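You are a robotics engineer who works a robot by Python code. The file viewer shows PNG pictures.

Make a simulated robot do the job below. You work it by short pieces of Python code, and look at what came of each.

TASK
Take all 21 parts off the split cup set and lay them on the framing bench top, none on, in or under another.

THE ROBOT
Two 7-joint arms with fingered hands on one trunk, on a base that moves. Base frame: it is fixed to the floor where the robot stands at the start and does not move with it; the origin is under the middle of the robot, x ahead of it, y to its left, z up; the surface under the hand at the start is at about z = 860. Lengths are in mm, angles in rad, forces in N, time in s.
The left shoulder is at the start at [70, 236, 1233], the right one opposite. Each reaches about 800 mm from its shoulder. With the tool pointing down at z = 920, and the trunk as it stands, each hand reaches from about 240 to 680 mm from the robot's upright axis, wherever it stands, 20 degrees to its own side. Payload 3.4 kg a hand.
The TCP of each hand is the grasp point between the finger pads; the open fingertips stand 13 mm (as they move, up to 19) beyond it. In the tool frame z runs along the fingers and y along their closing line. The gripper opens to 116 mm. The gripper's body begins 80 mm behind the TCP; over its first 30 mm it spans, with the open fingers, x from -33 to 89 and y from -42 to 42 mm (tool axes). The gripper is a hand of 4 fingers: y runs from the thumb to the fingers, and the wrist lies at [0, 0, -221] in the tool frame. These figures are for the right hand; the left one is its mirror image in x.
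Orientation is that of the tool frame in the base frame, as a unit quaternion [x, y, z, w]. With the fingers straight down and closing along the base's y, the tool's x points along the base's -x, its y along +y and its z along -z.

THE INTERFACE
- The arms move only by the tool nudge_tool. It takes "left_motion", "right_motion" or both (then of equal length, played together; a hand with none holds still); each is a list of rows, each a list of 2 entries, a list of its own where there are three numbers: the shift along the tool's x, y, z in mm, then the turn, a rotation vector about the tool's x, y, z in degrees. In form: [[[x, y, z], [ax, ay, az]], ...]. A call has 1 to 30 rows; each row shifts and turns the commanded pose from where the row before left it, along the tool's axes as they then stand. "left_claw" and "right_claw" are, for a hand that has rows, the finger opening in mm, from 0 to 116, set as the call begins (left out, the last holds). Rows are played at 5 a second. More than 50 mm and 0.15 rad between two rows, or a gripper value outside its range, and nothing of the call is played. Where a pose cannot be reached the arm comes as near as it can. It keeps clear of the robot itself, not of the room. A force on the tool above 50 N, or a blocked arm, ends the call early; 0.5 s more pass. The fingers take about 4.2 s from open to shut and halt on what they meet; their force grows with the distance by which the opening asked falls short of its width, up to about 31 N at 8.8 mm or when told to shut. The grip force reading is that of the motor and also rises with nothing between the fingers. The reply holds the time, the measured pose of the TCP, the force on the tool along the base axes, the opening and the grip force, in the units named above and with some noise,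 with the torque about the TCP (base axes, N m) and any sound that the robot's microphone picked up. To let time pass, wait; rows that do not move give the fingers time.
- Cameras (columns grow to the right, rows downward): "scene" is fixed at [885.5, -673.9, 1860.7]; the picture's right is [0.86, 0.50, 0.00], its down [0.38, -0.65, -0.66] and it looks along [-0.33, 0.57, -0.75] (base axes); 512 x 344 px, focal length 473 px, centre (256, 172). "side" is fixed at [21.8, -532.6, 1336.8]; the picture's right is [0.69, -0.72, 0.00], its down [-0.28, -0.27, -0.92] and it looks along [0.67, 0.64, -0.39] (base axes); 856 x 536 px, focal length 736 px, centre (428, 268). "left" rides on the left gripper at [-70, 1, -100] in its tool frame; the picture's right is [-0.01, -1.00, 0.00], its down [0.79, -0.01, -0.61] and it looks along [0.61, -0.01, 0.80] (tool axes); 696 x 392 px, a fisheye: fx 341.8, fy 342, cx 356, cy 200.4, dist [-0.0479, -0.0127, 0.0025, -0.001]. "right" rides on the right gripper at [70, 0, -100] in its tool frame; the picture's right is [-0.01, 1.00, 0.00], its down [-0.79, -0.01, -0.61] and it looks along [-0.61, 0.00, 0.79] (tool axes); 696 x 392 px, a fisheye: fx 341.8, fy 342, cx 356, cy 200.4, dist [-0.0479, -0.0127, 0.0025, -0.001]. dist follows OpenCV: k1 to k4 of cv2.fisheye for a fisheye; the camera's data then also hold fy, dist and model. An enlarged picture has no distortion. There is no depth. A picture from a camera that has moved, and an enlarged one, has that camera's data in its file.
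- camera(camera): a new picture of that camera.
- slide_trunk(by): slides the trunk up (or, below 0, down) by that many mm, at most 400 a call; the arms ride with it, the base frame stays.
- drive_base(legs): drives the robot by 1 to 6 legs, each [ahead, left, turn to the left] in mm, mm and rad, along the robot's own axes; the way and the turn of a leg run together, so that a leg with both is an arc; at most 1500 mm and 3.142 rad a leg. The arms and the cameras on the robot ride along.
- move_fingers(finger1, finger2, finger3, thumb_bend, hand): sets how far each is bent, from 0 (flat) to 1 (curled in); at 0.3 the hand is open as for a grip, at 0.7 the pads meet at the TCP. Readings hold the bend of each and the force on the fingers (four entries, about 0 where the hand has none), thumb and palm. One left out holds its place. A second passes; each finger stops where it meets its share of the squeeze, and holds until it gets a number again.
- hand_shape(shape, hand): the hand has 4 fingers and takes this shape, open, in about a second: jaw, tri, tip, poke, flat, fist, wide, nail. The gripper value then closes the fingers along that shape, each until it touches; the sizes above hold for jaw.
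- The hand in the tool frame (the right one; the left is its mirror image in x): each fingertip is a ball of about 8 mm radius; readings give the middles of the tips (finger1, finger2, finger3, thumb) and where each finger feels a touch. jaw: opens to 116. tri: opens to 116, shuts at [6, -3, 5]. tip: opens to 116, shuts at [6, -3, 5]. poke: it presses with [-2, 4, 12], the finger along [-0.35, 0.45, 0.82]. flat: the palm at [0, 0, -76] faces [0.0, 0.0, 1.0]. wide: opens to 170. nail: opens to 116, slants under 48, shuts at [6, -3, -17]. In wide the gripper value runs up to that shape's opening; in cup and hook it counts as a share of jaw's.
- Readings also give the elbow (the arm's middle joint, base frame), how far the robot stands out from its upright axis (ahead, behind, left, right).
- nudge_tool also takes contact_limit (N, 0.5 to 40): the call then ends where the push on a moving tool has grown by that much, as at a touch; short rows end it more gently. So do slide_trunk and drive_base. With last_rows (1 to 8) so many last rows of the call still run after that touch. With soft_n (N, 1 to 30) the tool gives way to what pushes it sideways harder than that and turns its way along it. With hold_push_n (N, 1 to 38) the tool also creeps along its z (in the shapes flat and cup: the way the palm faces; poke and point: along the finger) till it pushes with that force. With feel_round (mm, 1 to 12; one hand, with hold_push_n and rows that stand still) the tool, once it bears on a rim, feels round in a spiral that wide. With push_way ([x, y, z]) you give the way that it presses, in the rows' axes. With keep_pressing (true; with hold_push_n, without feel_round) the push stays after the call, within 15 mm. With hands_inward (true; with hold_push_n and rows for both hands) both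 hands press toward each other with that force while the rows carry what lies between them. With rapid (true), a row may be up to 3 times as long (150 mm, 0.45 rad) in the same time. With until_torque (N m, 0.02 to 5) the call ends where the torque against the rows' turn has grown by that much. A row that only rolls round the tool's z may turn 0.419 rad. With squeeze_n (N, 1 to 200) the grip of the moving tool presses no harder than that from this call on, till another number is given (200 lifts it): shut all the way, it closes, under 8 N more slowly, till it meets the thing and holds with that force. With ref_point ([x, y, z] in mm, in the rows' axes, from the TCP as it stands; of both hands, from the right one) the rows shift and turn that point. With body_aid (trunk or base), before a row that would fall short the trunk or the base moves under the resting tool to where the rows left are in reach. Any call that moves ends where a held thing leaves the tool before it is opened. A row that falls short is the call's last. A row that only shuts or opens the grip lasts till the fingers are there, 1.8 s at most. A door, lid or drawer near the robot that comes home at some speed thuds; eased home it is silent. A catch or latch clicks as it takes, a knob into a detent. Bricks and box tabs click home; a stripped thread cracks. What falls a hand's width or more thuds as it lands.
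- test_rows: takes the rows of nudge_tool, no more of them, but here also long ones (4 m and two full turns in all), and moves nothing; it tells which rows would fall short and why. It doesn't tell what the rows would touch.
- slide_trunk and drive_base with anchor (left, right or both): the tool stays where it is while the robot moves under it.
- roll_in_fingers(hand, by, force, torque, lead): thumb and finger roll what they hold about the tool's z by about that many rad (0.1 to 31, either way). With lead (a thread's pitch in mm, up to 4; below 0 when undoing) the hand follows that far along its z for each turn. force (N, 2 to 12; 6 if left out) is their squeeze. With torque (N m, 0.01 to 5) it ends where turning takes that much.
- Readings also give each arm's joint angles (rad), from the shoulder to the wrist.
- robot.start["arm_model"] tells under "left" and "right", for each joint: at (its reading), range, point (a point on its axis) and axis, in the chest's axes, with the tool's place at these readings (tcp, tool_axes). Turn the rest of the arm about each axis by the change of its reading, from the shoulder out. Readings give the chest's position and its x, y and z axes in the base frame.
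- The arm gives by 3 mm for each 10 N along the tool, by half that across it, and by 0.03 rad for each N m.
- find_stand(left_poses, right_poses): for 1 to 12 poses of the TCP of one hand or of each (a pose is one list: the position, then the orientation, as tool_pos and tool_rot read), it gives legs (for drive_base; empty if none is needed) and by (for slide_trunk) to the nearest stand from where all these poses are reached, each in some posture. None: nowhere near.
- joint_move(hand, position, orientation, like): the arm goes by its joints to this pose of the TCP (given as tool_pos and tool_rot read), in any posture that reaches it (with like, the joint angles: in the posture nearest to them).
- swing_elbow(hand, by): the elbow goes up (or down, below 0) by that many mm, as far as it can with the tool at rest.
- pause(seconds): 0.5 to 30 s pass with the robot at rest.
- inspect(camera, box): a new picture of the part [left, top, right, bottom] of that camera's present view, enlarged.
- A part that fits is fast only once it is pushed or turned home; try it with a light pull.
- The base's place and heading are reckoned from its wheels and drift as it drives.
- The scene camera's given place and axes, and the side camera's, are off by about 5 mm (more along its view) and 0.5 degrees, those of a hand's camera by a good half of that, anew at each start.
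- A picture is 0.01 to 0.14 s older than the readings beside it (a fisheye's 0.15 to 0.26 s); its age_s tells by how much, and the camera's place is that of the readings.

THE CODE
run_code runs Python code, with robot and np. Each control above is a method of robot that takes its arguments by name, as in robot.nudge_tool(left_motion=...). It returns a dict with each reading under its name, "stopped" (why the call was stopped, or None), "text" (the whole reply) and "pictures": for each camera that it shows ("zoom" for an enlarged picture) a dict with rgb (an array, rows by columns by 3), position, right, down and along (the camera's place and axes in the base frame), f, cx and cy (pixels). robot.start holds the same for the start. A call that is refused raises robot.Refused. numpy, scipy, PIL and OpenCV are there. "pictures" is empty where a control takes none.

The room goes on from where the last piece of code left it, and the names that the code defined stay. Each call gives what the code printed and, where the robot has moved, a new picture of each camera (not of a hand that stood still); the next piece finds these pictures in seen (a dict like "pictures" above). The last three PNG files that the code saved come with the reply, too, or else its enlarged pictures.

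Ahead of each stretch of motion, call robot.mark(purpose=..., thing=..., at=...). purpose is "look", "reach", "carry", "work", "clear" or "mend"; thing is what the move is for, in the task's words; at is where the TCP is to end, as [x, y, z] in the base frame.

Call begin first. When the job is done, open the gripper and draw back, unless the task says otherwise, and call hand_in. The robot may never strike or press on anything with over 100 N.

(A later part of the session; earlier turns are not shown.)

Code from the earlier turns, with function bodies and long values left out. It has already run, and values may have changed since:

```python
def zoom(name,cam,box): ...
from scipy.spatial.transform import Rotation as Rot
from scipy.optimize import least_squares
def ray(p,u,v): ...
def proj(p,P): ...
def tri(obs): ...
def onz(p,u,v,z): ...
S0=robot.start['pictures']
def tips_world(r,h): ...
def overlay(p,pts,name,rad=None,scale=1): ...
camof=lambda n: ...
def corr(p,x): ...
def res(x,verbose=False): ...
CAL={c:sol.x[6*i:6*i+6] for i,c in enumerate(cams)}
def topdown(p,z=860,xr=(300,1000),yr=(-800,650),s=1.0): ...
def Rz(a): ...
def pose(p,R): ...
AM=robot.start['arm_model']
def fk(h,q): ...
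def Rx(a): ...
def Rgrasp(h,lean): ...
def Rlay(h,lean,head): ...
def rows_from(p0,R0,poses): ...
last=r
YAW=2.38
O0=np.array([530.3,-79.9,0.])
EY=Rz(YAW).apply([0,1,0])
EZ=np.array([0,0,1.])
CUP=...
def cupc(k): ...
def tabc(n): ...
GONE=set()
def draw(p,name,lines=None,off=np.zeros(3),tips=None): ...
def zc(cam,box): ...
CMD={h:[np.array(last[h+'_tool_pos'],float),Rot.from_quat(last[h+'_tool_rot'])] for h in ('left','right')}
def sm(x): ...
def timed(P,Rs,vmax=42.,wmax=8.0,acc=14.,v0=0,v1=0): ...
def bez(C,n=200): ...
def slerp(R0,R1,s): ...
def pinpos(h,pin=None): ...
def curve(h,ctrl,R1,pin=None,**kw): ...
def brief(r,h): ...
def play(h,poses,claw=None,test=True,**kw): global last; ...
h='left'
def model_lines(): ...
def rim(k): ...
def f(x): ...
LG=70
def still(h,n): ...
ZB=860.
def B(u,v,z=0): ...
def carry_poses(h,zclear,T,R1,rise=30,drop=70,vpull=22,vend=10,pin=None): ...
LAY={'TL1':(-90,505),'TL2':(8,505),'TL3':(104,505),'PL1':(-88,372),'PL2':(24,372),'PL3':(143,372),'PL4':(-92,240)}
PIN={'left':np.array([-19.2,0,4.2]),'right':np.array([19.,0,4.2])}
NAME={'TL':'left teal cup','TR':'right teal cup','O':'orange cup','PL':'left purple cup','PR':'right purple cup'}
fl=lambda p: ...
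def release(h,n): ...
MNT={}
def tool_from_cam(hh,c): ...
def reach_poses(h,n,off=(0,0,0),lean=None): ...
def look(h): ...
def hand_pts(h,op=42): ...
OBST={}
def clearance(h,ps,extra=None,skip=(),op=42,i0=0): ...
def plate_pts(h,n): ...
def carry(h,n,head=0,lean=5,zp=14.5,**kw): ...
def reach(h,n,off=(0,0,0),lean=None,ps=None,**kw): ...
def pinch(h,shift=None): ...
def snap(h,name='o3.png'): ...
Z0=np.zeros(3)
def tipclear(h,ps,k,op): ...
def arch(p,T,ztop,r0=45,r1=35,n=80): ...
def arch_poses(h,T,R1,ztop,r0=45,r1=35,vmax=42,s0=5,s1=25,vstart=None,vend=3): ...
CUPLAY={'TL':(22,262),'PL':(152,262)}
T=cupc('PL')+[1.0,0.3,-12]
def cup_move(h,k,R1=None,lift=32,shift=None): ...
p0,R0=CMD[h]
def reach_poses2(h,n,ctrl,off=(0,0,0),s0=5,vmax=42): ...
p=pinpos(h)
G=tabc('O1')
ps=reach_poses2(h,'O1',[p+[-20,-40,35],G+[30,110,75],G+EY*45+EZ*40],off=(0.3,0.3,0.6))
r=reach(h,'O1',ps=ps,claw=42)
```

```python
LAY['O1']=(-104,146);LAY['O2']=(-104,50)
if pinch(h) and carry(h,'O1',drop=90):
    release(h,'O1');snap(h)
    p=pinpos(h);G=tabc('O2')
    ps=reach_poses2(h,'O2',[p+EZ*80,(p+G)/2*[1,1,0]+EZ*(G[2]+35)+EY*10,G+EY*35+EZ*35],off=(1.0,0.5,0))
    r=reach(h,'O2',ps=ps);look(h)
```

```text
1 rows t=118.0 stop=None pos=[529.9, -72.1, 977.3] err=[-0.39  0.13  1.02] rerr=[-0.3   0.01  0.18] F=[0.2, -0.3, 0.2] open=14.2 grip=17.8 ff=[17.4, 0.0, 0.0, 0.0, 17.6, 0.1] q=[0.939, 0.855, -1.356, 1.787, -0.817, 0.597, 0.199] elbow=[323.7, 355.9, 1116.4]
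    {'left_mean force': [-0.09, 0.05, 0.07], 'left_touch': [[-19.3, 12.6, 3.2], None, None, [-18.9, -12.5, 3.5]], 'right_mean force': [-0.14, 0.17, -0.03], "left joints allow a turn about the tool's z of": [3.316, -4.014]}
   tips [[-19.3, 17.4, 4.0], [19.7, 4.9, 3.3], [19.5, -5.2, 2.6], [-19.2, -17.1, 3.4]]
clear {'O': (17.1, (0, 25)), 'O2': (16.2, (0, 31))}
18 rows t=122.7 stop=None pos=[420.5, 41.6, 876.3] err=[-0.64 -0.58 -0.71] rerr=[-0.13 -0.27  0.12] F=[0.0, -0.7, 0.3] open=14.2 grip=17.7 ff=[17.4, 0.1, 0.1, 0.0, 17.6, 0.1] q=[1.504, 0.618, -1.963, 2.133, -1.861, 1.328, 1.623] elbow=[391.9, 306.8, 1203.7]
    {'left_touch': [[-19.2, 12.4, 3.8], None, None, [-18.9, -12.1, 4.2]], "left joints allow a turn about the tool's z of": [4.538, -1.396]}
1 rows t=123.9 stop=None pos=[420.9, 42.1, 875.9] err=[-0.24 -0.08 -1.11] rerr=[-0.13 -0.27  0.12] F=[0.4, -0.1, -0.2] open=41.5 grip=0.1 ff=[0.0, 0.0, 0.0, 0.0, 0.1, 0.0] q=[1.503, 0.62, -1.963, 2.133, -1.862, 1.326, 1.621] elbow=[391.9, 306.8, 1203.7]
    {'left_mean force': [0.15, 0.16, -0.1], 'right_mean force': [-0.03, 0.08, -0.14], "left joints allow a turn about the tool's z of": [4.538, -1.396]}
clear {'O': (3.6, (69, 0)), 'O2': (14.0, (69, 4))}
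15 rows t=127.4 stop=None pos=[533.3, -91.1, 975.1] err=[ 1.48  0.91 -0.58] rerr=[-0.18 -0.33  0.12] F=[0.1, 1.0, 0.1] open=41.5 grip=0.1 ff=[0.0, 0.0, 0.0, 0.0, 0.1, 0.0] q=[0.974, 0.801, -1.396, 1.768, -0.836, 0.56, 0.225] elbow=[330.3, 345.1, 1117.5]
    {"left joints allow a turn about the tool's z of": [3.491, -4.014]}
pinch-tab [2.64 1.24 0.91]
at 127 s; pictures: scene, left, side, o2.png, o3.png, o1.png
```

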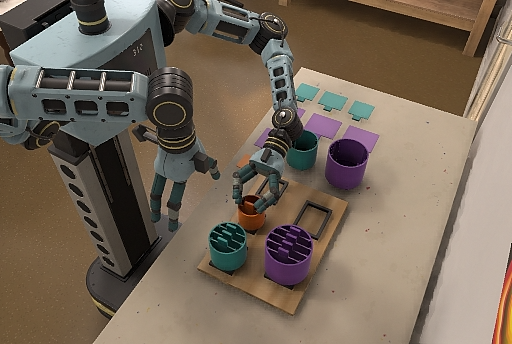

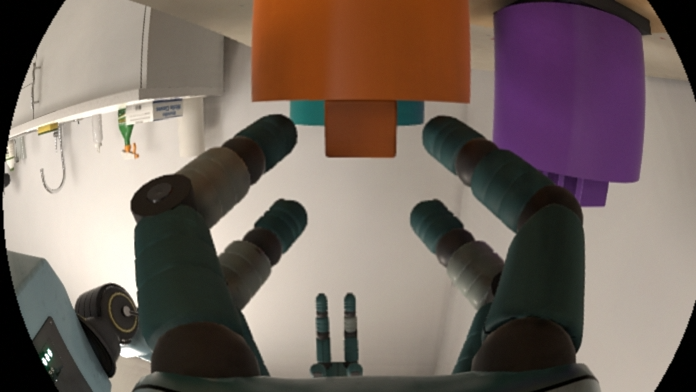

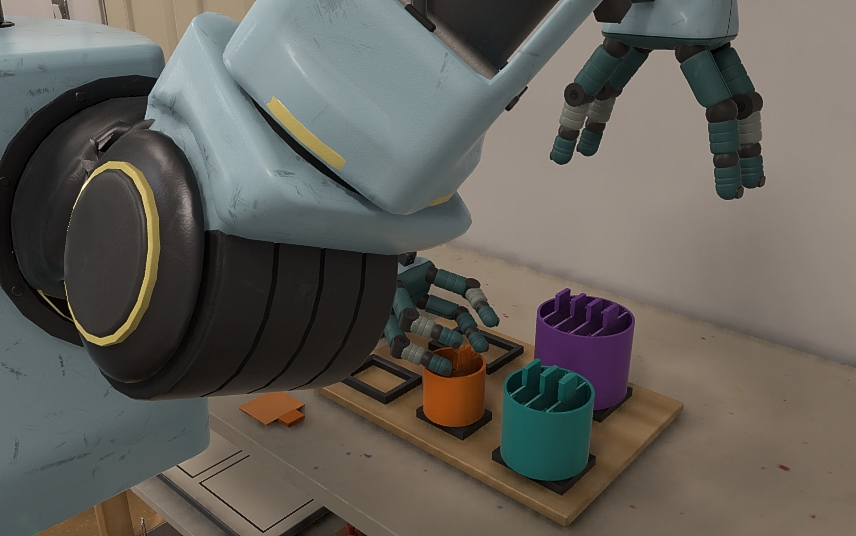

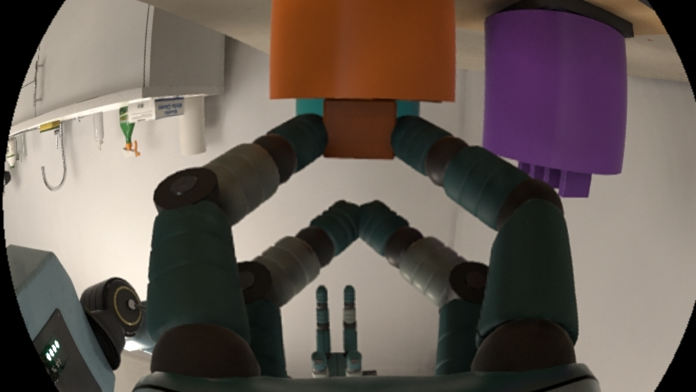

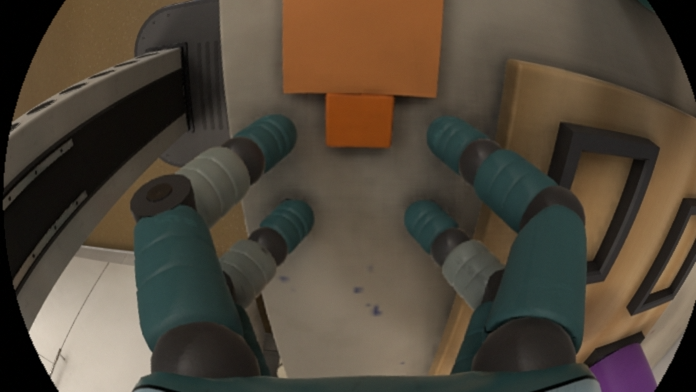

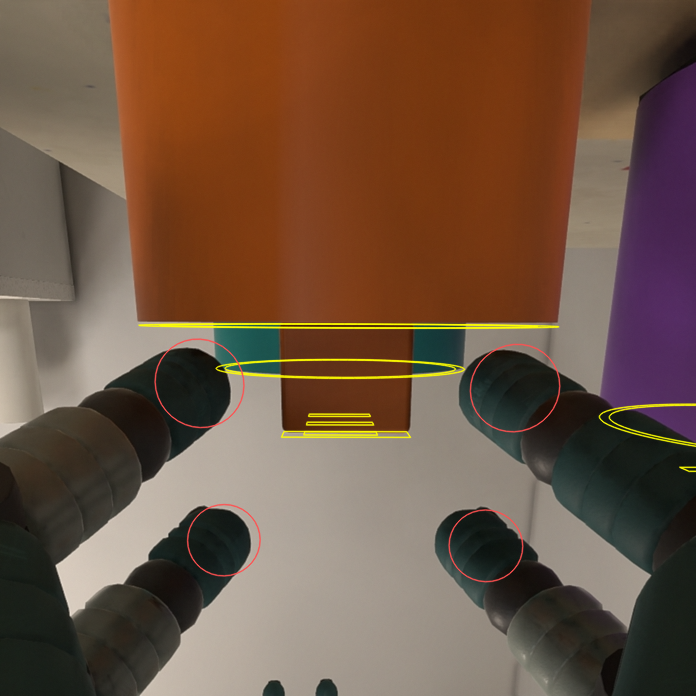

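```python
pt=dict(S0['left']);pt['position']=MNT['left'][0];M=MNT['left'][1].as_matrix();pt['right'],pt['down'],pt['along']=M.T;pt=corr(pt,CAL['left'])
for nm,(u,v) in dict(closed=(180,186),op42=(159,194),op116=(141,199)).items():
    o,d=ray(pt,u,v);print(nm,[o+d*(x-o[0])/d[0] for x in (-28,-30)])
T=B(-106,53,ZB+14.5);Rl=Rlay(h,5,0)
ps=carry_poses(h,pinpos(h)[2]+60+9,T,Rl,vpull=18,vend=8,drop=130)
print(clearance(h,ps,plate_pts(h,'O2'),skip=('O2',),op=42,i0=6))
print(robot.test_rows(left_motion=rows_from(*CMD[h],ps))['text'])
```

```text
closed [array([-28.  ,  46.66, -37.48]), array([-30.  ,  44.69, -40.36])]
op42 [array([-28.  ,  51.54, -40.8 ]), array([-30.  ,  49.34, -43.52])]
op116 [array([-28.  ,  56.34, -42.87]), array([-30.  ,  53.91, -45.5 ])]
{'O': (11.4, (38, 10))}
every row is in reach
left fingertips at the last pose, as now bent (base frame): [[393.0, -33.0, 873.0], [395.0, -71.0, 870.0], [453.0, -68.0, 870.0], [451.0, -31.0, 874.0]]
at 127 s; pictures: scene, side
```

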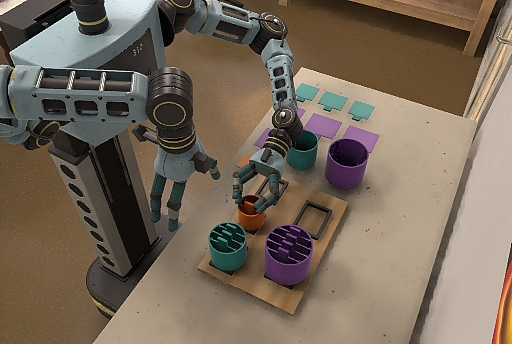

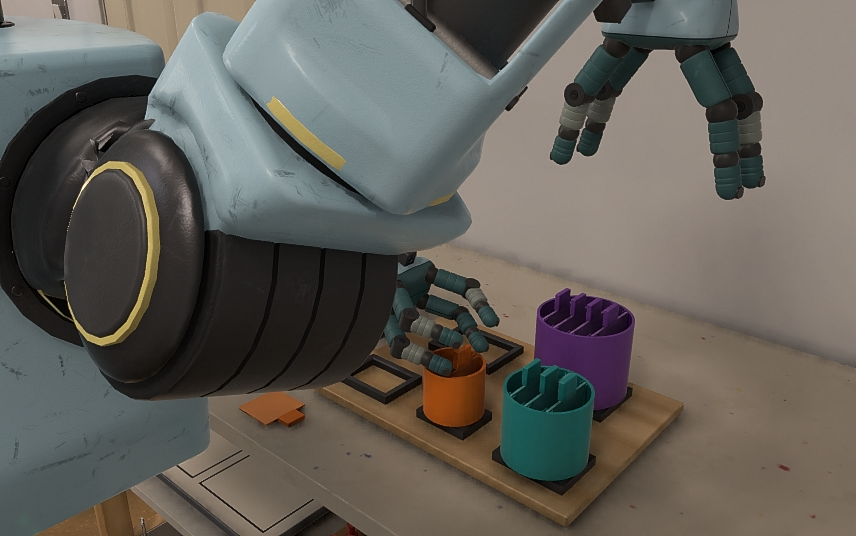

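```python
LAY['O2']=(-106,52)
if pinch(h) and carry(h,'O2',drop=130):
    release(h,'O2');snap(h)
    p0,R0=CMD[h];T=np.array([410,120,1080.])
    ps=curve(h,[p0+EZ*140,p0+EZ*170+[0,20,0],T],Rgrasp(h,0),pin=Z0)
    print(clearance(h,ps,op=70))
    robot.mark(purpose='clear',thing='divider of the orange cup',at=fl(T))
    r=play(h,ps,claw=116)
    print(r['text'])
```

```text
1 rows t=129.7 stop=None pos=[533.1, -91.3, 975.0] err=[ 1.28  0.71 -0.68] rerr=[-0.12 -0.26  0.08] F=[0.1, 0.1, 0.5] open=14.8 grip=18.0 ff=[16.3, 0.0, 0.0, 0.0, 16.5, 0.0] q=[0.974, 0.801, -1.396, 1.77, -0.836, 0.559, 0.227] elbow=[330.3, 345.1, 1117.5]
    {'left_mean force': [0.16, -0.22, -0.06], 'left_touch': [[-19.2, 13.0, 4.6], None, None, [-18.8, -12.1, 3.8]], 'right_mean force': [0.21, 0.06, -0.13], "left joints allow a turn about the tool's z of": [3.491, -4.014]}
   tips [[-19.4, 16.3, 3.6], [19.7, 4.7, 2.7], [19.9, -5.0, 3.0], [-18.7, -16.5, 3.9]]
clear {'O': (13.4, (48, 10))}
18 rows t=133.7 stop=None pos=[421.9, -53.2, 877.5] err=[-1.14 -1.38  0.49] rerr=[ 0.03 -0.27  0.12] F=[0.2, -0.2, 0.5] open=14.8 grip=18.6 ff=[16.7, 0.0, 0.1, 0.1, 16.7, 0.0] q=[1.67, 0.183, -2.082, 1.899, -1.628, 1.159, 1.749] elbow=[428.3, 198.8, 1246.7]
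    {'left_touch': [[-18.7, 12.3, 4.0], None, None, [-19.0, -11.5, 4.1]], "left joints allow a turn about the tool's z of": [4.712, -1.222]}
1 rows t=134.9 stop=None pos=[421.6, -53.8, 877.3] err=[-1.44 -1.98  0.29] rerr=[ 0.03 -0.27  0.12] F=[-0.6, -0.5, 0.4] open=41.6 grip=0.1 ff=[0.0, 0.1, 0.1, 0.0, 0.0, 0.0] q=[1.669, 0.183, -2.082, 1.899, -1.63, 1.157, 1.751] elbow=[428.3, 198.8, 1246.7]
    {'left_mean force': [0.01, 0.07, -0.12], 'right_mean force': [0.19, 0.02, -0.08], "left joints allow a turn about the tool's z of": [4.712, -1.222]}
{'O': (9.2, (0, 10))}
11 rows t=137.6 stop=None pos=[410.5, 118.9, 1079.9] err=[ 0.5 -1.1 -0.1] rerr=[-0.16 -0.17  0.21] F=[-0.5, -0.7, 1.2] open=115.9 grip=0.1 ff=[0.1, 0.1, 0.0, 0.0, 0.1, 0.0] q=[2.103, 1.094, -1.843, 2.389, -1.26, 1.534, 1.306] elbow=[288.2, 400.3, 1301.2]
    {"left joints allow a turn about the tool's z of": [4.363, -1.745]}
time_s: 137.6
left_tool_pos: [410.5, 118.9, 1079.9]
left_tool_rot: [0.723, -0.691, 0.002, 0.0]
left_contact_force: [-0.5, -0.7, 1.2]
left_ft_torque: [-0.04, 0.04, 0.03]
left_opening: 115.9
left_grasp_force: 0.1
left_shape: tip
left_bend: [0.3, 0.3, 0.3, 0.3]
left_finger forces: [0.1, 0.1, 0.0, 0.0, 0.1, 0.0]
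left_fingertips: [[-18.8, 66.4, 5.4], [18.6, 65.8, 4.9], [18.3, -65.6, 3.2], [-19.5, -65.9, 5.5]]
left_joint angles: [2.103, 1.094, -1.843, 2.389, -1.26, 1.534, 1.306]
left_elbow: [288.2, 400.3, 1301.2]
right_tool_pos: [518.1, -281.2, 1200.8]
right_tool_rot: [0.002, 1.0, 0.0, -0.001]
right_contact_force: [-0.3, 0.3, 0.6]
right_ft_torque: [-0.01, -0.02, 0.0]
right_opening: 115.8
right_grasp_force: 0.2
right_shape: jaw
right_bend: [0.3, 0.3, 0.3, 0.3]
right_finger forces: [0.1, 0.0, 0.0, 0.1, 0.1, 0.0]
right_fingertips: [[18.3, 66.6, 4.6], [-19.3, 65.7, 4.4], [-19.3, -66.5, 4.9], [18.8, -66.0, 4.3]]
right_joint angles: [-0.361, 2.536, 0.616, 1.777, -0.702, 1.431, 2.199]
right_elbow: [259.0, -445.6, 1442.1]
left joints allow a turn about the tool's z of: [4.363, -1.745]
trunk travel left (down, up): [-739.0, 201.0]
robot x, y, heading: [84.0, -64.1, -0.001]
stands out: [484.0, 263.0, 531.0, 455.0]
chest position: [87.7, -65.3, 1232.3]
chest axes: [[1.0, -0.0025, -0.0022], [0.0025, 1.0, -0.0002], [0.0022, 0.0002, 1.0]]
at 138 s; pictures: scene, left, side, o2.png, o3.png
```

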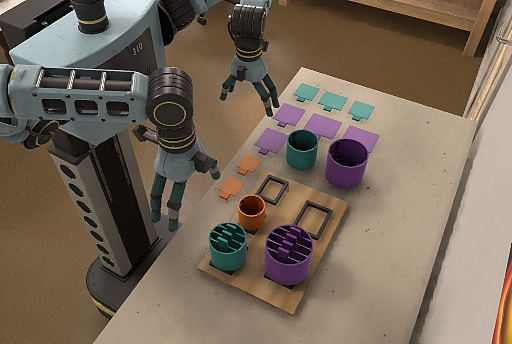

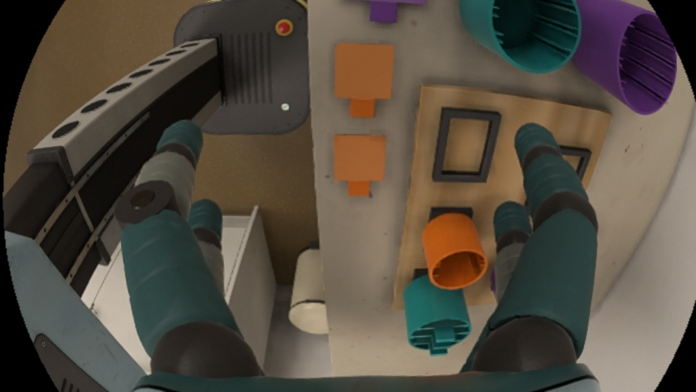

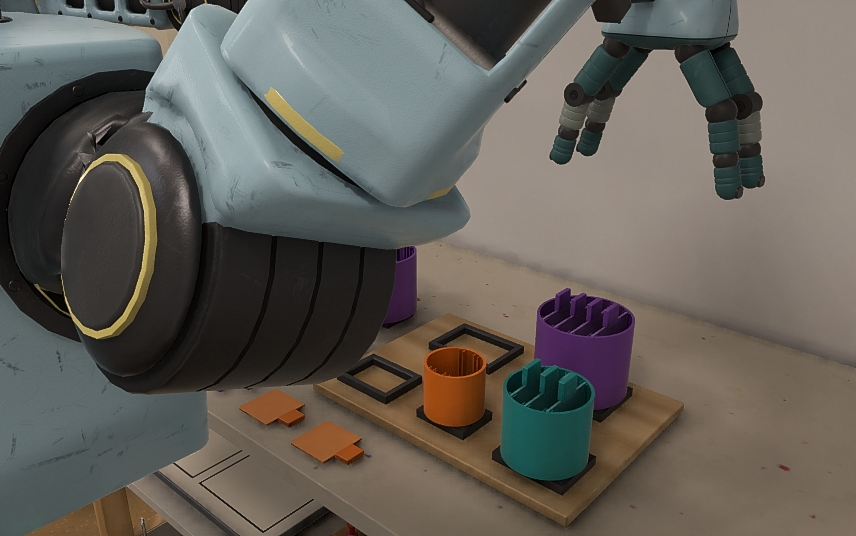

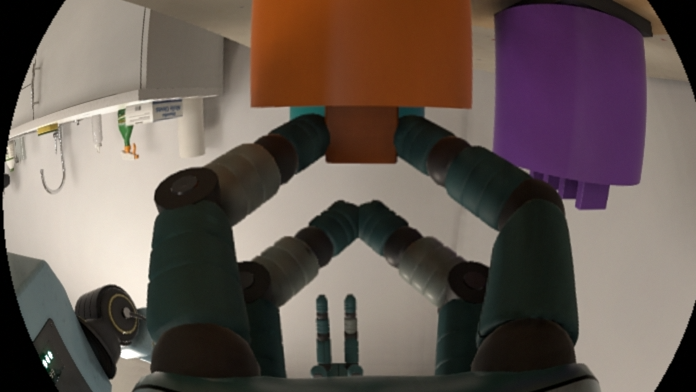

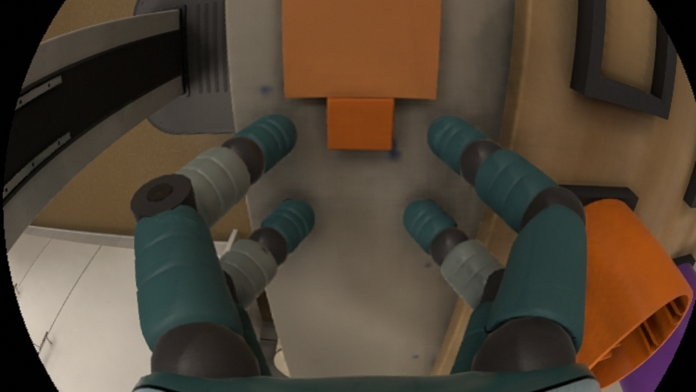

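```python
h='right'
CH=np.array(last['chest position']);CA=np.array(last['chest axes']).T
def fkw(h,q):
    p,R,pts=fk(h,q);return CH+CA@p,Rot.from_matrix(CA@R),CH+pts@CA.T
def ik(h,p,R,q0):
    lo,hi=np.array(AM[h]['range']).T
    def f(q):
        a,b,_=fkw(h,q);return np.r_[a-p,300*(b*R.inv()).as_rotvec(),1.0*(q-q0)*[1,1,3,1,1,1,.1]]
    return least_squares(f,q0,bounds=(lo,hi)).x
q0=np.array(last['right_joint angles'])
print(fkw(h,q0)[0])
G=tabc('TR3')
for lean,out,up in [(45,70,90),(30,60,110),(55,80,80)]:
    R1=Rgrasp(h,lean);P1=G-EY*out+EZ*up-R1.apply(PIN[h])
    q1=ik(h,P1,R1,np.array([1.2,1.25,-1.35,1.9,-1.0,1.0,0.5]));print(lean,q1,P1)
    for s in np.linspace(0,1,9):
        a,b,pts=fkw(h,q0+(q1-q0)*s);print('  ',a,b.apply([0,0,1]),pts[3])
```

```text
[ 515.06 -280.83 1202.05]
45 [ 1.37  1.25 -1.34  1.76 -0.9   1.29  0.38] [ 538.38 -274.27 1076.2 ]
   [ 515.06 -280.83 1202.05] [ 0. -0. -1.] [ 257.62 -443.23 1443.71]
   [ 518.18 -363.25 1222.78] [ 0.1   0.08 -0.99] [ 208.67 -483.31 1431.02]
   [ 508.56 -426.5  1220.86] [ 0.18  0.19 -0.96] [ 169.1  -517.7  1401.29]
   [ 499.58 -462.49 1198.38] [ 0.24  0.32 -0.92] [ 144.77 -544.89 1359.53]
   [ 499.57 -467.57 1164.46] [ 0.26  0.45 -0.85] [ 139.11 -563.74 1312.79]
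   [ 509.4  -443.17 1130.25] [ 0.24  0.58 -0.78] [ 152.38 -573.67 1268.9 ]
   [ 523.71 -395.64 1103.73] [ 0.18  0.67 -0.72] [ 181.71 -574.61 1235.14]
   [ 534.99 -335.19 1086.89] [ 0.08  0.72 -0.69] [ 221.71 -567.01 1216.92]
   [ 538.38 -274.27 1076.2 ] [-0.03  0.71 -0.71] [ 265.46 -551.75 1217.05]
30 [ 1.51  1.14 -1.34  1.83 -1.13  1.43  0.65] [ 537.8  -260.39 1092.94]
   [ 515.06 -280.83 1202.05] [ 0. -0. -1.] [ 257.62 -443.23 1443.71]
   [ 515.49 -369.79 1225.46] [ 0.11  0.06 -0.99] [ 204.93 -486.07 1429.47]
   [ 502.37 -435.31 1222.46] [ 0.19  0.16 -0.97] [ 163.92 -522.16 1395.82]
   [ 492.25 -468.72 1197.09] [ 0.23  0.28 -0.93] [ 141.6  -549.74 1349.46]
   [ 494.04 -467.35 1161.69] [ 0.24  0.4  -0.88] [ 141.47 -567.54 1299.55]
   [ 506.85 -434.93 1129.49] [ 0.21  0.51 -0.83] [ 162.72 -574.94 1255.87]
   [ 523.03 -380.74 1108.23] [ 0.14  0.58 -0.81] [ 200.51 -571.96 1226.87]
   [ 534.39 -317.82 1097.81] [ 0.05  0.58 -0.81] [ 247.   -559.26 1218.02]
   [ 537.8  -260.39 1092.94] [-0.02  0.5  -0.87] [ 293.03 -538.01 1230.97]
55 [ 1.28  1.28 -1.34  1.68 -0.72  1.27  0.17] [ 538.92 -287.26 1067.77]
   [ 515.06 -280.83 1202.05] [ 0. -0. -1.] [ 257.62 -443.23 1443.71]
   [ 519.04 -359.73 1221.51] [ 0.09  0.1  -0.99] [ 211.15 -482.38 1431.16]
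   [ 510.88 -421.59 1220.03] [ 0.17  0.23 -0.96] [ 172.99 -516.18 1402.83]
   [ 502.38 -458.83 1198.97] [ 0.23  0.37 -0.9 ] [ 148.44 -543.17 1362.96]
   [ 501.38 -467.54 1165.95] [ 0.26  0.51 -0.82] [ 140.79 -562.3  1317.63]
   [ 509.5  -448.15 1130.89] [ 0.25  0.64 -0.73] [ 150.68 -572.97 1273.75]
   [ 522.69 -405.51 1101.67] [ 0.19  0.74 -0.64] [ 176.07 -575.1  1237.91]
   [ 534.26 -348.2  1081.35] [ 0.09  0.81 -0.58] [ 212.64 -569.07 1215.32]
   [ 538.92 -287.26 1067.77] [-0.03  0.82 -0.57] [ 254.6  -555.71 1209.1 ]
at 138 s; pictures: none, as the robot has not moved
```

```python
R1=Rgrasp(h,50);P1=G-EY*105+EZ*85-R1.apply(PIN[h])
q1=ik(h,P1,R1,np.array([1.2,1.3,-1.3,1.8,-0.9,1.2,0.3]));print(q1,P1)
robot.mark(purpose='reach',thing='divider of the right teal cup',at=fl(G-Rgrasp(h,LG).apply(PIN[h])))
r=robot.hand_shape(shape='tip',hand=h)
r=robot.joint_move(hand=h,position=fl(P1),orientation=fl(R1.as_quat()),like=fl(q1));last=r
CMD[h]=[P1,R1];brief(r,h)
raw=robot.inspect(camera='right',box=[230,20,490,220])['pictures']['zoom'];draw(corr(raw,CAL['right']),'o1.png',tips=tips_world(last,h))
```

```text
[ 1.29  1.3  -1.29  1.66 -0.8   1.35  0.21] [ 539.89 -310.71 1072.05]
t=141.8 stop=None pos=[541.5, -311.4, 1072.2] err=[ 1.61 -0.69  0.15] rerr=[ 0.12  0.1  -0.1 ] F=[-0.8, -0.4, 0.2] open=115.8 grip=0.0 ff=[0.0, 0.1, 0.1, 0.1, 0.1, 0.0] q=[1.251, 1.299, -1.244, 1.667, -0.806, 1.351, 0.222] elbow=[250.0, -556.1, 1209.0]
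at 142 s; pictures: scene, right, side, o1.png
```

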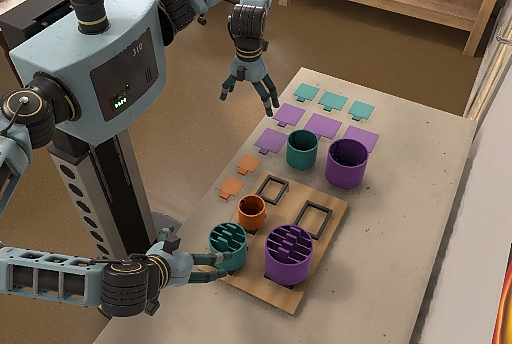

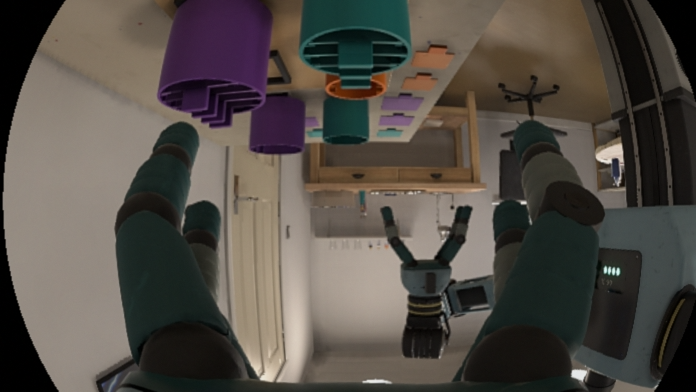

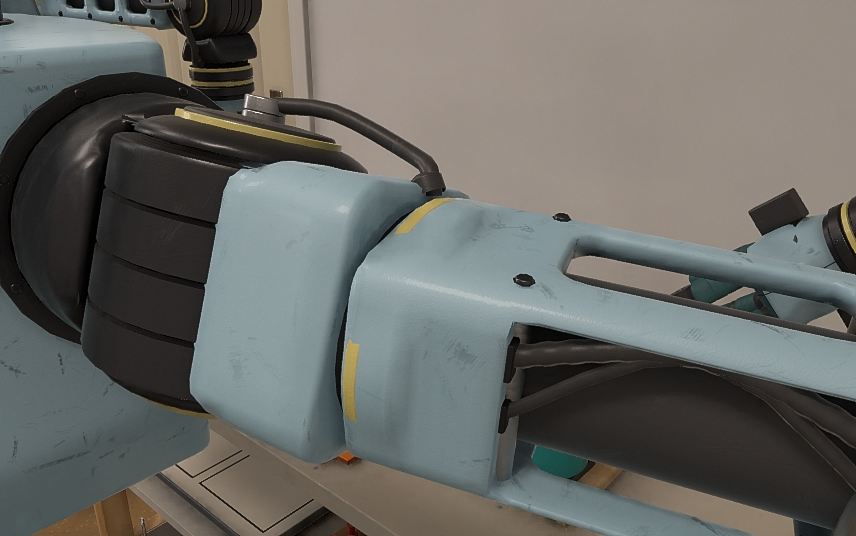

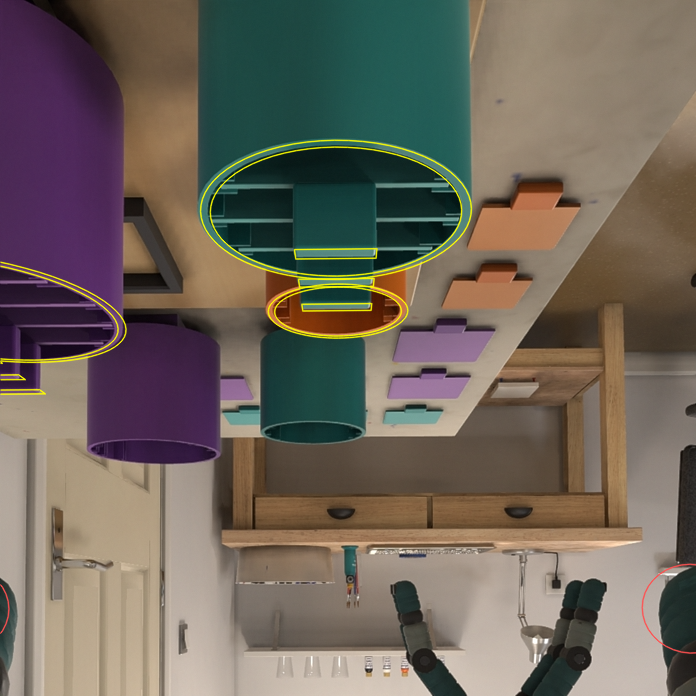

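```python
p=pinpos(h)
ps=reach_poses2(h,'TR3',[G-EY*45+EZ*42],off=(0,0,0.8),s0=0,vmax=16)
r=reach(h,'TR3',ps=ps,claw=42);look(h);print(r['right_fingertips'])
p=zc('scene',[185,205,275,275]);draw(p,'o3.png',tips=tips_world(last,h))
```

```text
clear {'TR': (4.2, (49, 8)), 'TR2': (21.1, (49, 8)), 'TR3': (15.0, (49, 8))}
11 rows t=144.8 stop=None pos=[536.0, -212.1, 991.4] err=[0.2  0.13 0.01] rerr=[-0.17 -0.04  0.07] F=[-0.2, 0.4, 0.1] open=42.6 grip=0.0 ff=[0.1, 0.0, 0.0, 0.0, 0.1, 0.0] q=[0.942, 1.124, -1.274, 1.635, -0.546, 1.054, -0.105] elbow=[273.9, -536.8, 1155.0]
    {"right joints allow a turn about the tool's z of": [3.316, -3.142]}
pinch-tab [0.22 0.07 2.32]
[[19.2, 29.3, 5.8], [-19.6, 28.7, 5.2], [-19.4, -29.1, 5.7], [18.9, -29.1, 3.7]]
at 145 s; pictures: scene, right, side, o1.png, o3.png
```

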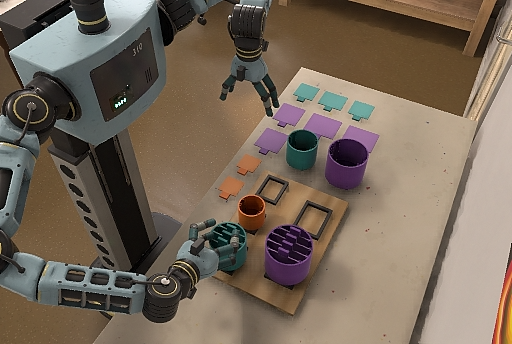

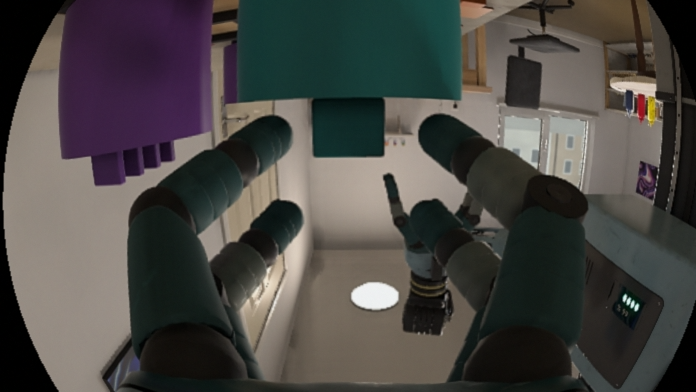

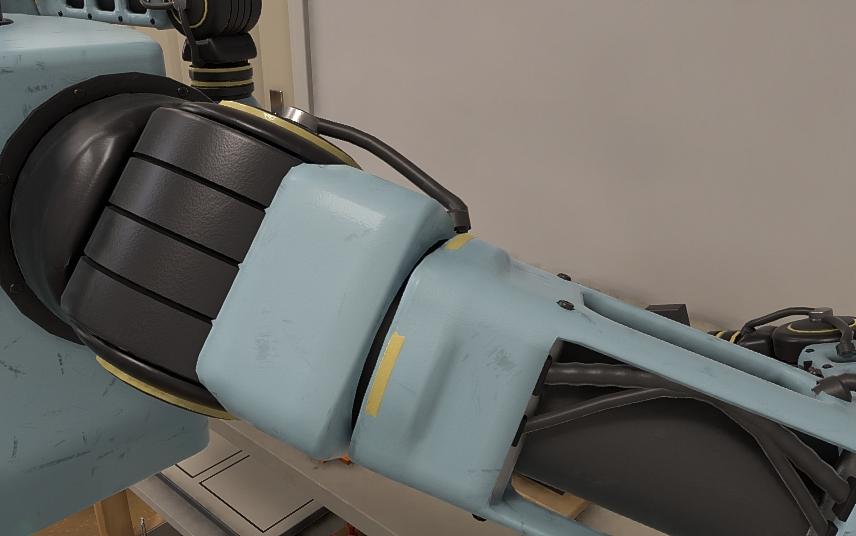

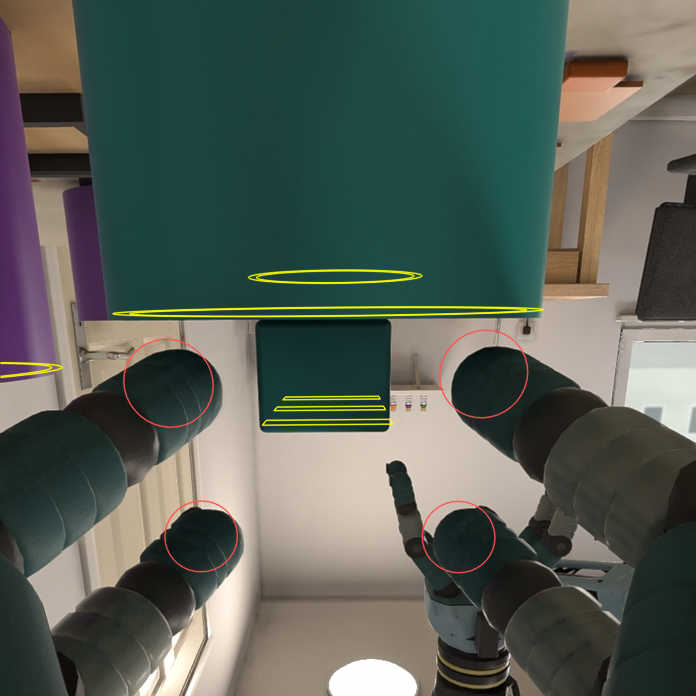

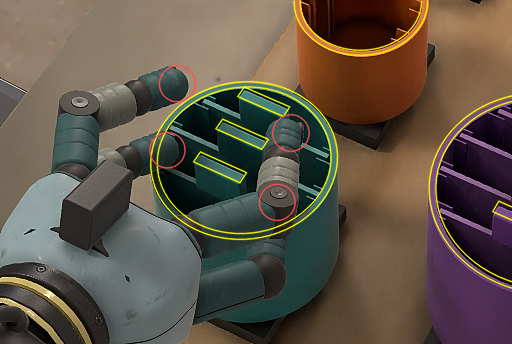

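```python
LAY.update({'TR3':(92,-500),'TR2':(1,-500),'PR4':(-96,-500),'TR1':(130,-372),'PR3':(29,-372),'PR2':(-87,-372),'PR1':(-92,-243)})
for n in ['TR3','TR2','TR1','PR4','PR3','PR2','PR1']:
    T=B(*LAY[n],ZB+14.5);Rl=Rlay(h,5,0)
    ps=carry_poses(h,pinpos(h)[2]+84,T,Rl,vpull=18,vend=8)
    w=ps[-1][0]+Rl.apply([0,0,-221])
    print(n,T,np.linalg.norm(w-[154,-301,1233]).round(),robot.test_rows(right_motion=rows_from(*CMD[h],ps))['text'].split('\n')[0])
```

```text
TR3 [ 642.98 -575.65  874.5 ] 558.0 every row is in reach
TR2 [ 552.06 -579.43  874.5 ] 483.0 every row is in reach
TR1 [ 675.64 -446.18  874.5 ] 548.0 every row is in reach
PR4 [ 455.15 -583.46  874.5 ] 409.0 every row is in reach
PR3 [ 574.72 -450.37  874.5 ] 454.0 every row is in reach
PR2 [ 458.82 -455.19  874.5 ] 352.0 every row is in reach
PR1 [ 448.47 -326.51  874.5 ] 323.0 every row is in reach
at 145 s; pictures: scene, side
```

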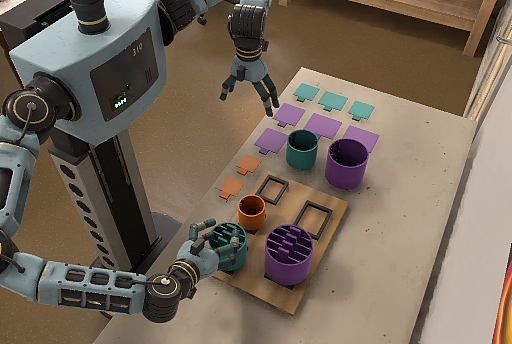

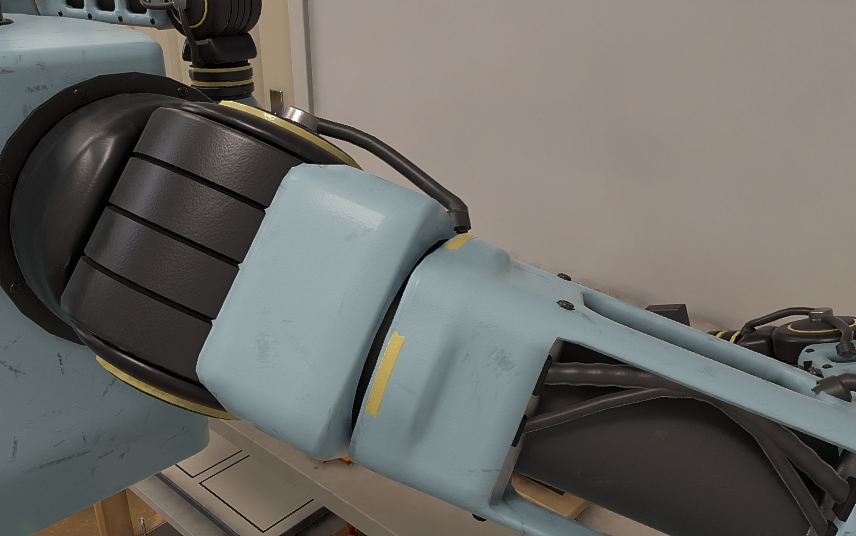

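```python
LAY.update({'TR3':(-98,-502),'TR2':(-6,-502),'PR4':(92,-502),'TR1':(-96,-372),'PR3':(126,-372),'PR2':(8,-372),'PR1':(-90,-243)})
if pinch(h,[1.8,-0.5,0]): print(carry(h,'TR3',zp=15.5))
```

```text
4 rows t=146.1 stop=None pos=[537.4, -212.3, 991.9] err=[-0.2   0.43  0.51] rerr=[-0.17 -0.04  0.07] F=[-0.1, -0.5, -0.4] open=17.4 grip=0.0 ff=[0.4, 0.0, 0.0, 0.0, 0.4, 0.0] q=[0.944, 1.119, -1.274, 1.627, -0.548, 1.058, -0.105] elbow=[274.7, -532.9, 1152.6]
    {'left_mean force': [-0.1, 0.08, -0.11], 'right_mean force': [0.02, 0.03, 0.18], 'right_touch': [[19.1, 12.4, 5.7], None, None, [18.3, -12.2, 5.0]], "right joints allow a turn about the tool's z of": [3.316, -3.142]}
   tips [[19.3, 20.3, 5.4], [-18.6, 12.4, 5.5], [-19.4, -11.7, 4.9], [18.5, -18.7, 4.8]]
at 146 s; pictures: scene, right, side, o2.png
```

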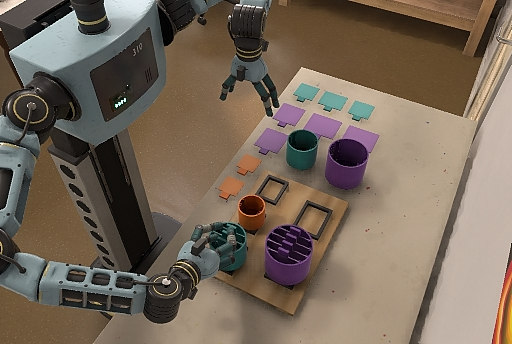

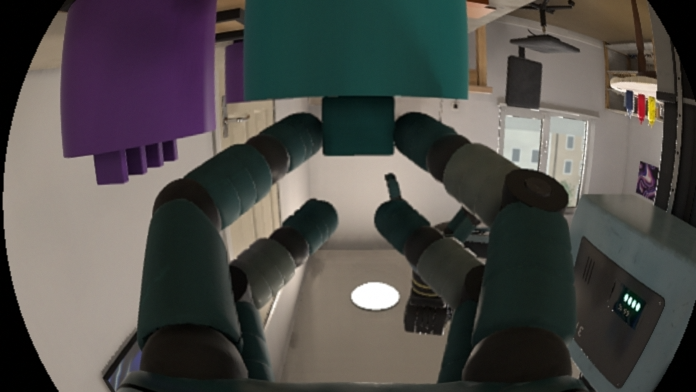

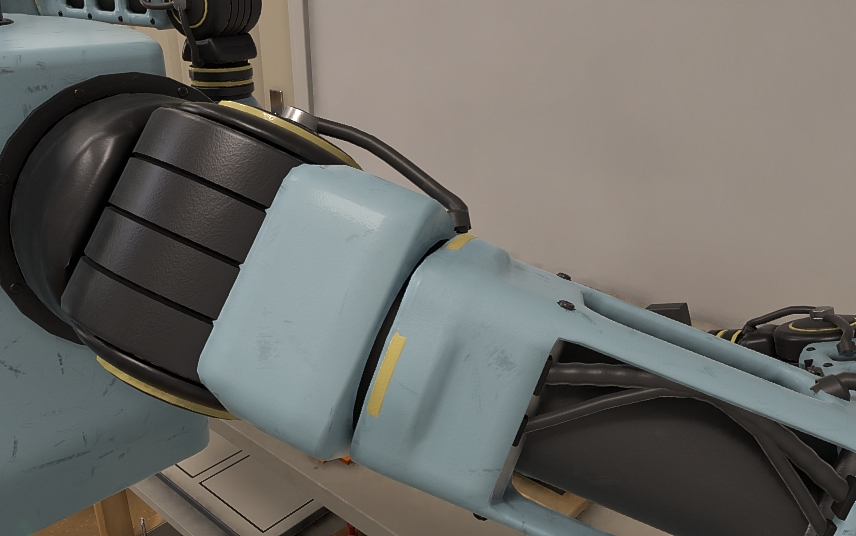

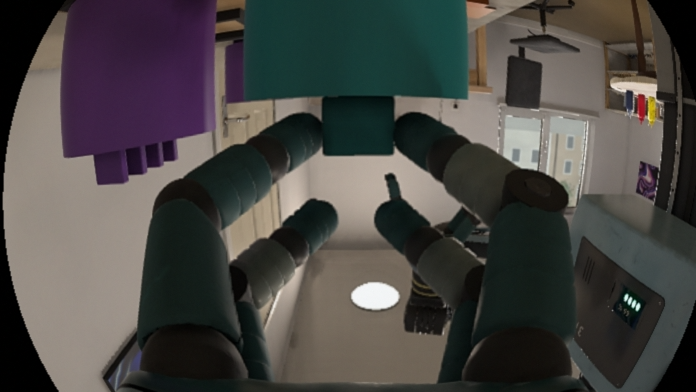

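```python
r=play(h,still(h,2),claw=0,squeeze_n=18,test=False);ff=r[h+'_finger forces'];print(r[h+'_fingertips']);snap(h,'o2.png')
if ff[0]>8 and ff[4]>8: print(carry(h,'TR3',zp=15.5))
```

```text
2 rows t=147.0 stop=None pos=[537.4, -212.2, 991.8] err=[-0.2   0.53  0.41] rerr=[-0.17 -0.04  0.07] F=[0.0, 0.5, -0.3] open=14.6 grip=17.8 ff=[16.5, 0.0, 0.1, 0.0, 16.4, 0.0] q=[0.944, 1.119, -1.274, 1.627, -0.548, 1.058, -0.105] elbow=[274.7, -532.9, 1152.6]
    {'left_mean force': [-0.23, 0.01, -0.22], 'right_mean force': [-0.1, 0.14, -0.21], 'right_touch': [[18.2, 12.3, 2.9], None, None, [19.1, -11.8, 3.2]], "right joints allow a turn about the tool's z of": [3.316, -3.142]}
[[19.1, 17.5, 4.0], [-18.9, 5.7, 4.5], [-18.5, -4.9, 3.3], [19.1, -17.0, 3.4]]
clear {'TR': (17.3, (0, 28)), 'TR2': (20.6, (0, 31))}
20 rows t=151.5 stop=None pos=[452.6, -566.6, 877.8] err=[ 0.17 -0.34 -0.23] rerr=[-0.03 -0.06 -0.11] F=[-0.2, -0.4, 0.2] open=14.5 grip=17.9 ff=[16.8, 0.1, 0.1, 0.0, 16.8, 0.0] q=[0.915, 1.597, -1.337, 1.787, -1.744, 1.171, 0.202] elbow=[175.4, -575.3, 1224.1]
    {'right_touch': [[18.5, 12.0, 4.1], None, None, [18.6, -11.9, 4.6]], "right joints allow a turn about the tool's z of": [2.793, -3.142]}
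True
at 152 s; pictures: scene, right, side, o2.png
```

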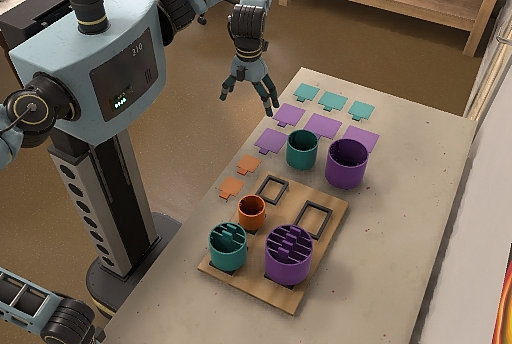

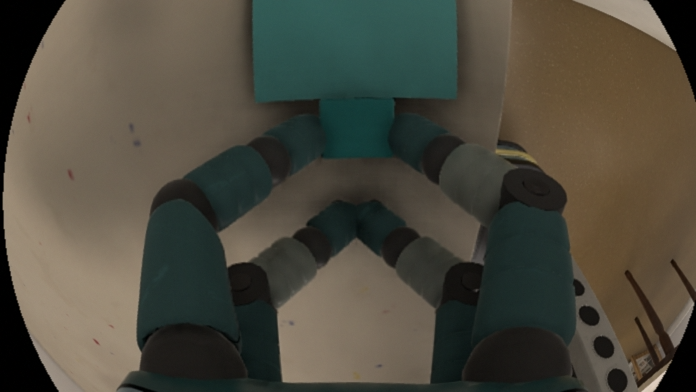

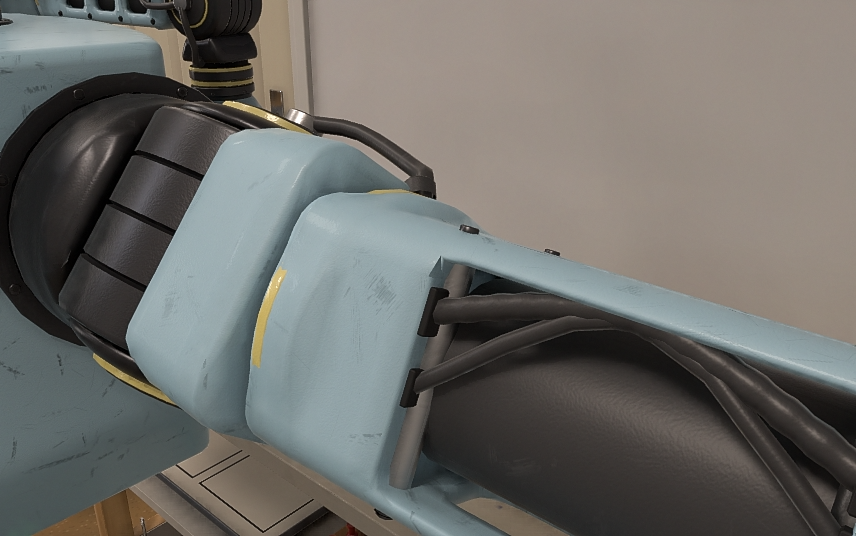

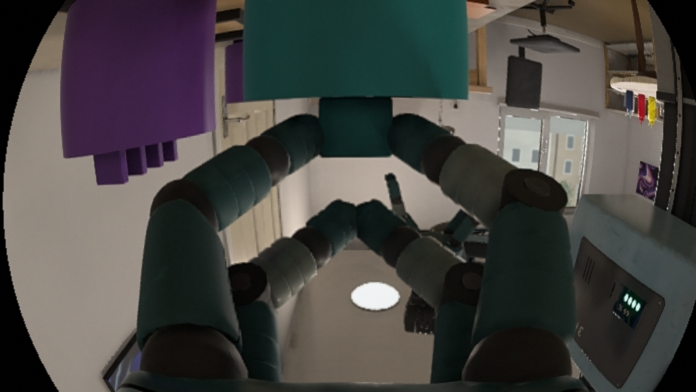

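```python
release(h,'TR3');snap(h);r=reach(h,'TR2',(1.4,-0.6,0.5));look(h)
```

```text
1 rows t=152.7 stop=None pos=[452.8, -566.9, 877.7] err=[ 0.37 -0.64 -0.33] rerr=[-0.03 -0.06 -0.11] F=[-0.4, 0.0, -0.3] open=41.0 grip=0.1 ff=[0.0, 0.0, 0.0, 0.0, 0.1, 0.0] q=[0.915, 1.597, -1.337, 1.785, -1.744, 1.171, 0.202] elbow=[175.4, -575.3, 1224.1]
    {'left_mean force': [-0.19, 0.03, -0.3], 'right_mean force': [0.05, 0.19, -0.06], "right joints allow a turn about the tool's z of": [2.793, -3.142]}
clear {'TR': (3.9, (74, 8)), 'TR1': (20.3, (74, 12)), 'TR2': (13.6, (74, 12))}
16 rows t=156.4 stop=None pos=[536.7, -192.2, 991.1] err=[0.33 0.65 0.01] rerr=[-0.04 -0.03  0.07] F=[0.3, -1.2, 0.5] open=41.2 grip=0.1 ff=[0.0, 0.0, 0.1, 0.0, 0.0, 0.0] q=[0.976, 1.093, -1.321, 1.648, -0.546, 1.004, -0.096] elbow=[282.6, -532.6, 1155.4]
    {"right joints allow a turn about the tool's z of": [3.665, -3.142]}
pinch-tab [ 1.75 -0.03  2.01]
at 156 s; pictures: scene, right, side, o3.png, o1.png
```

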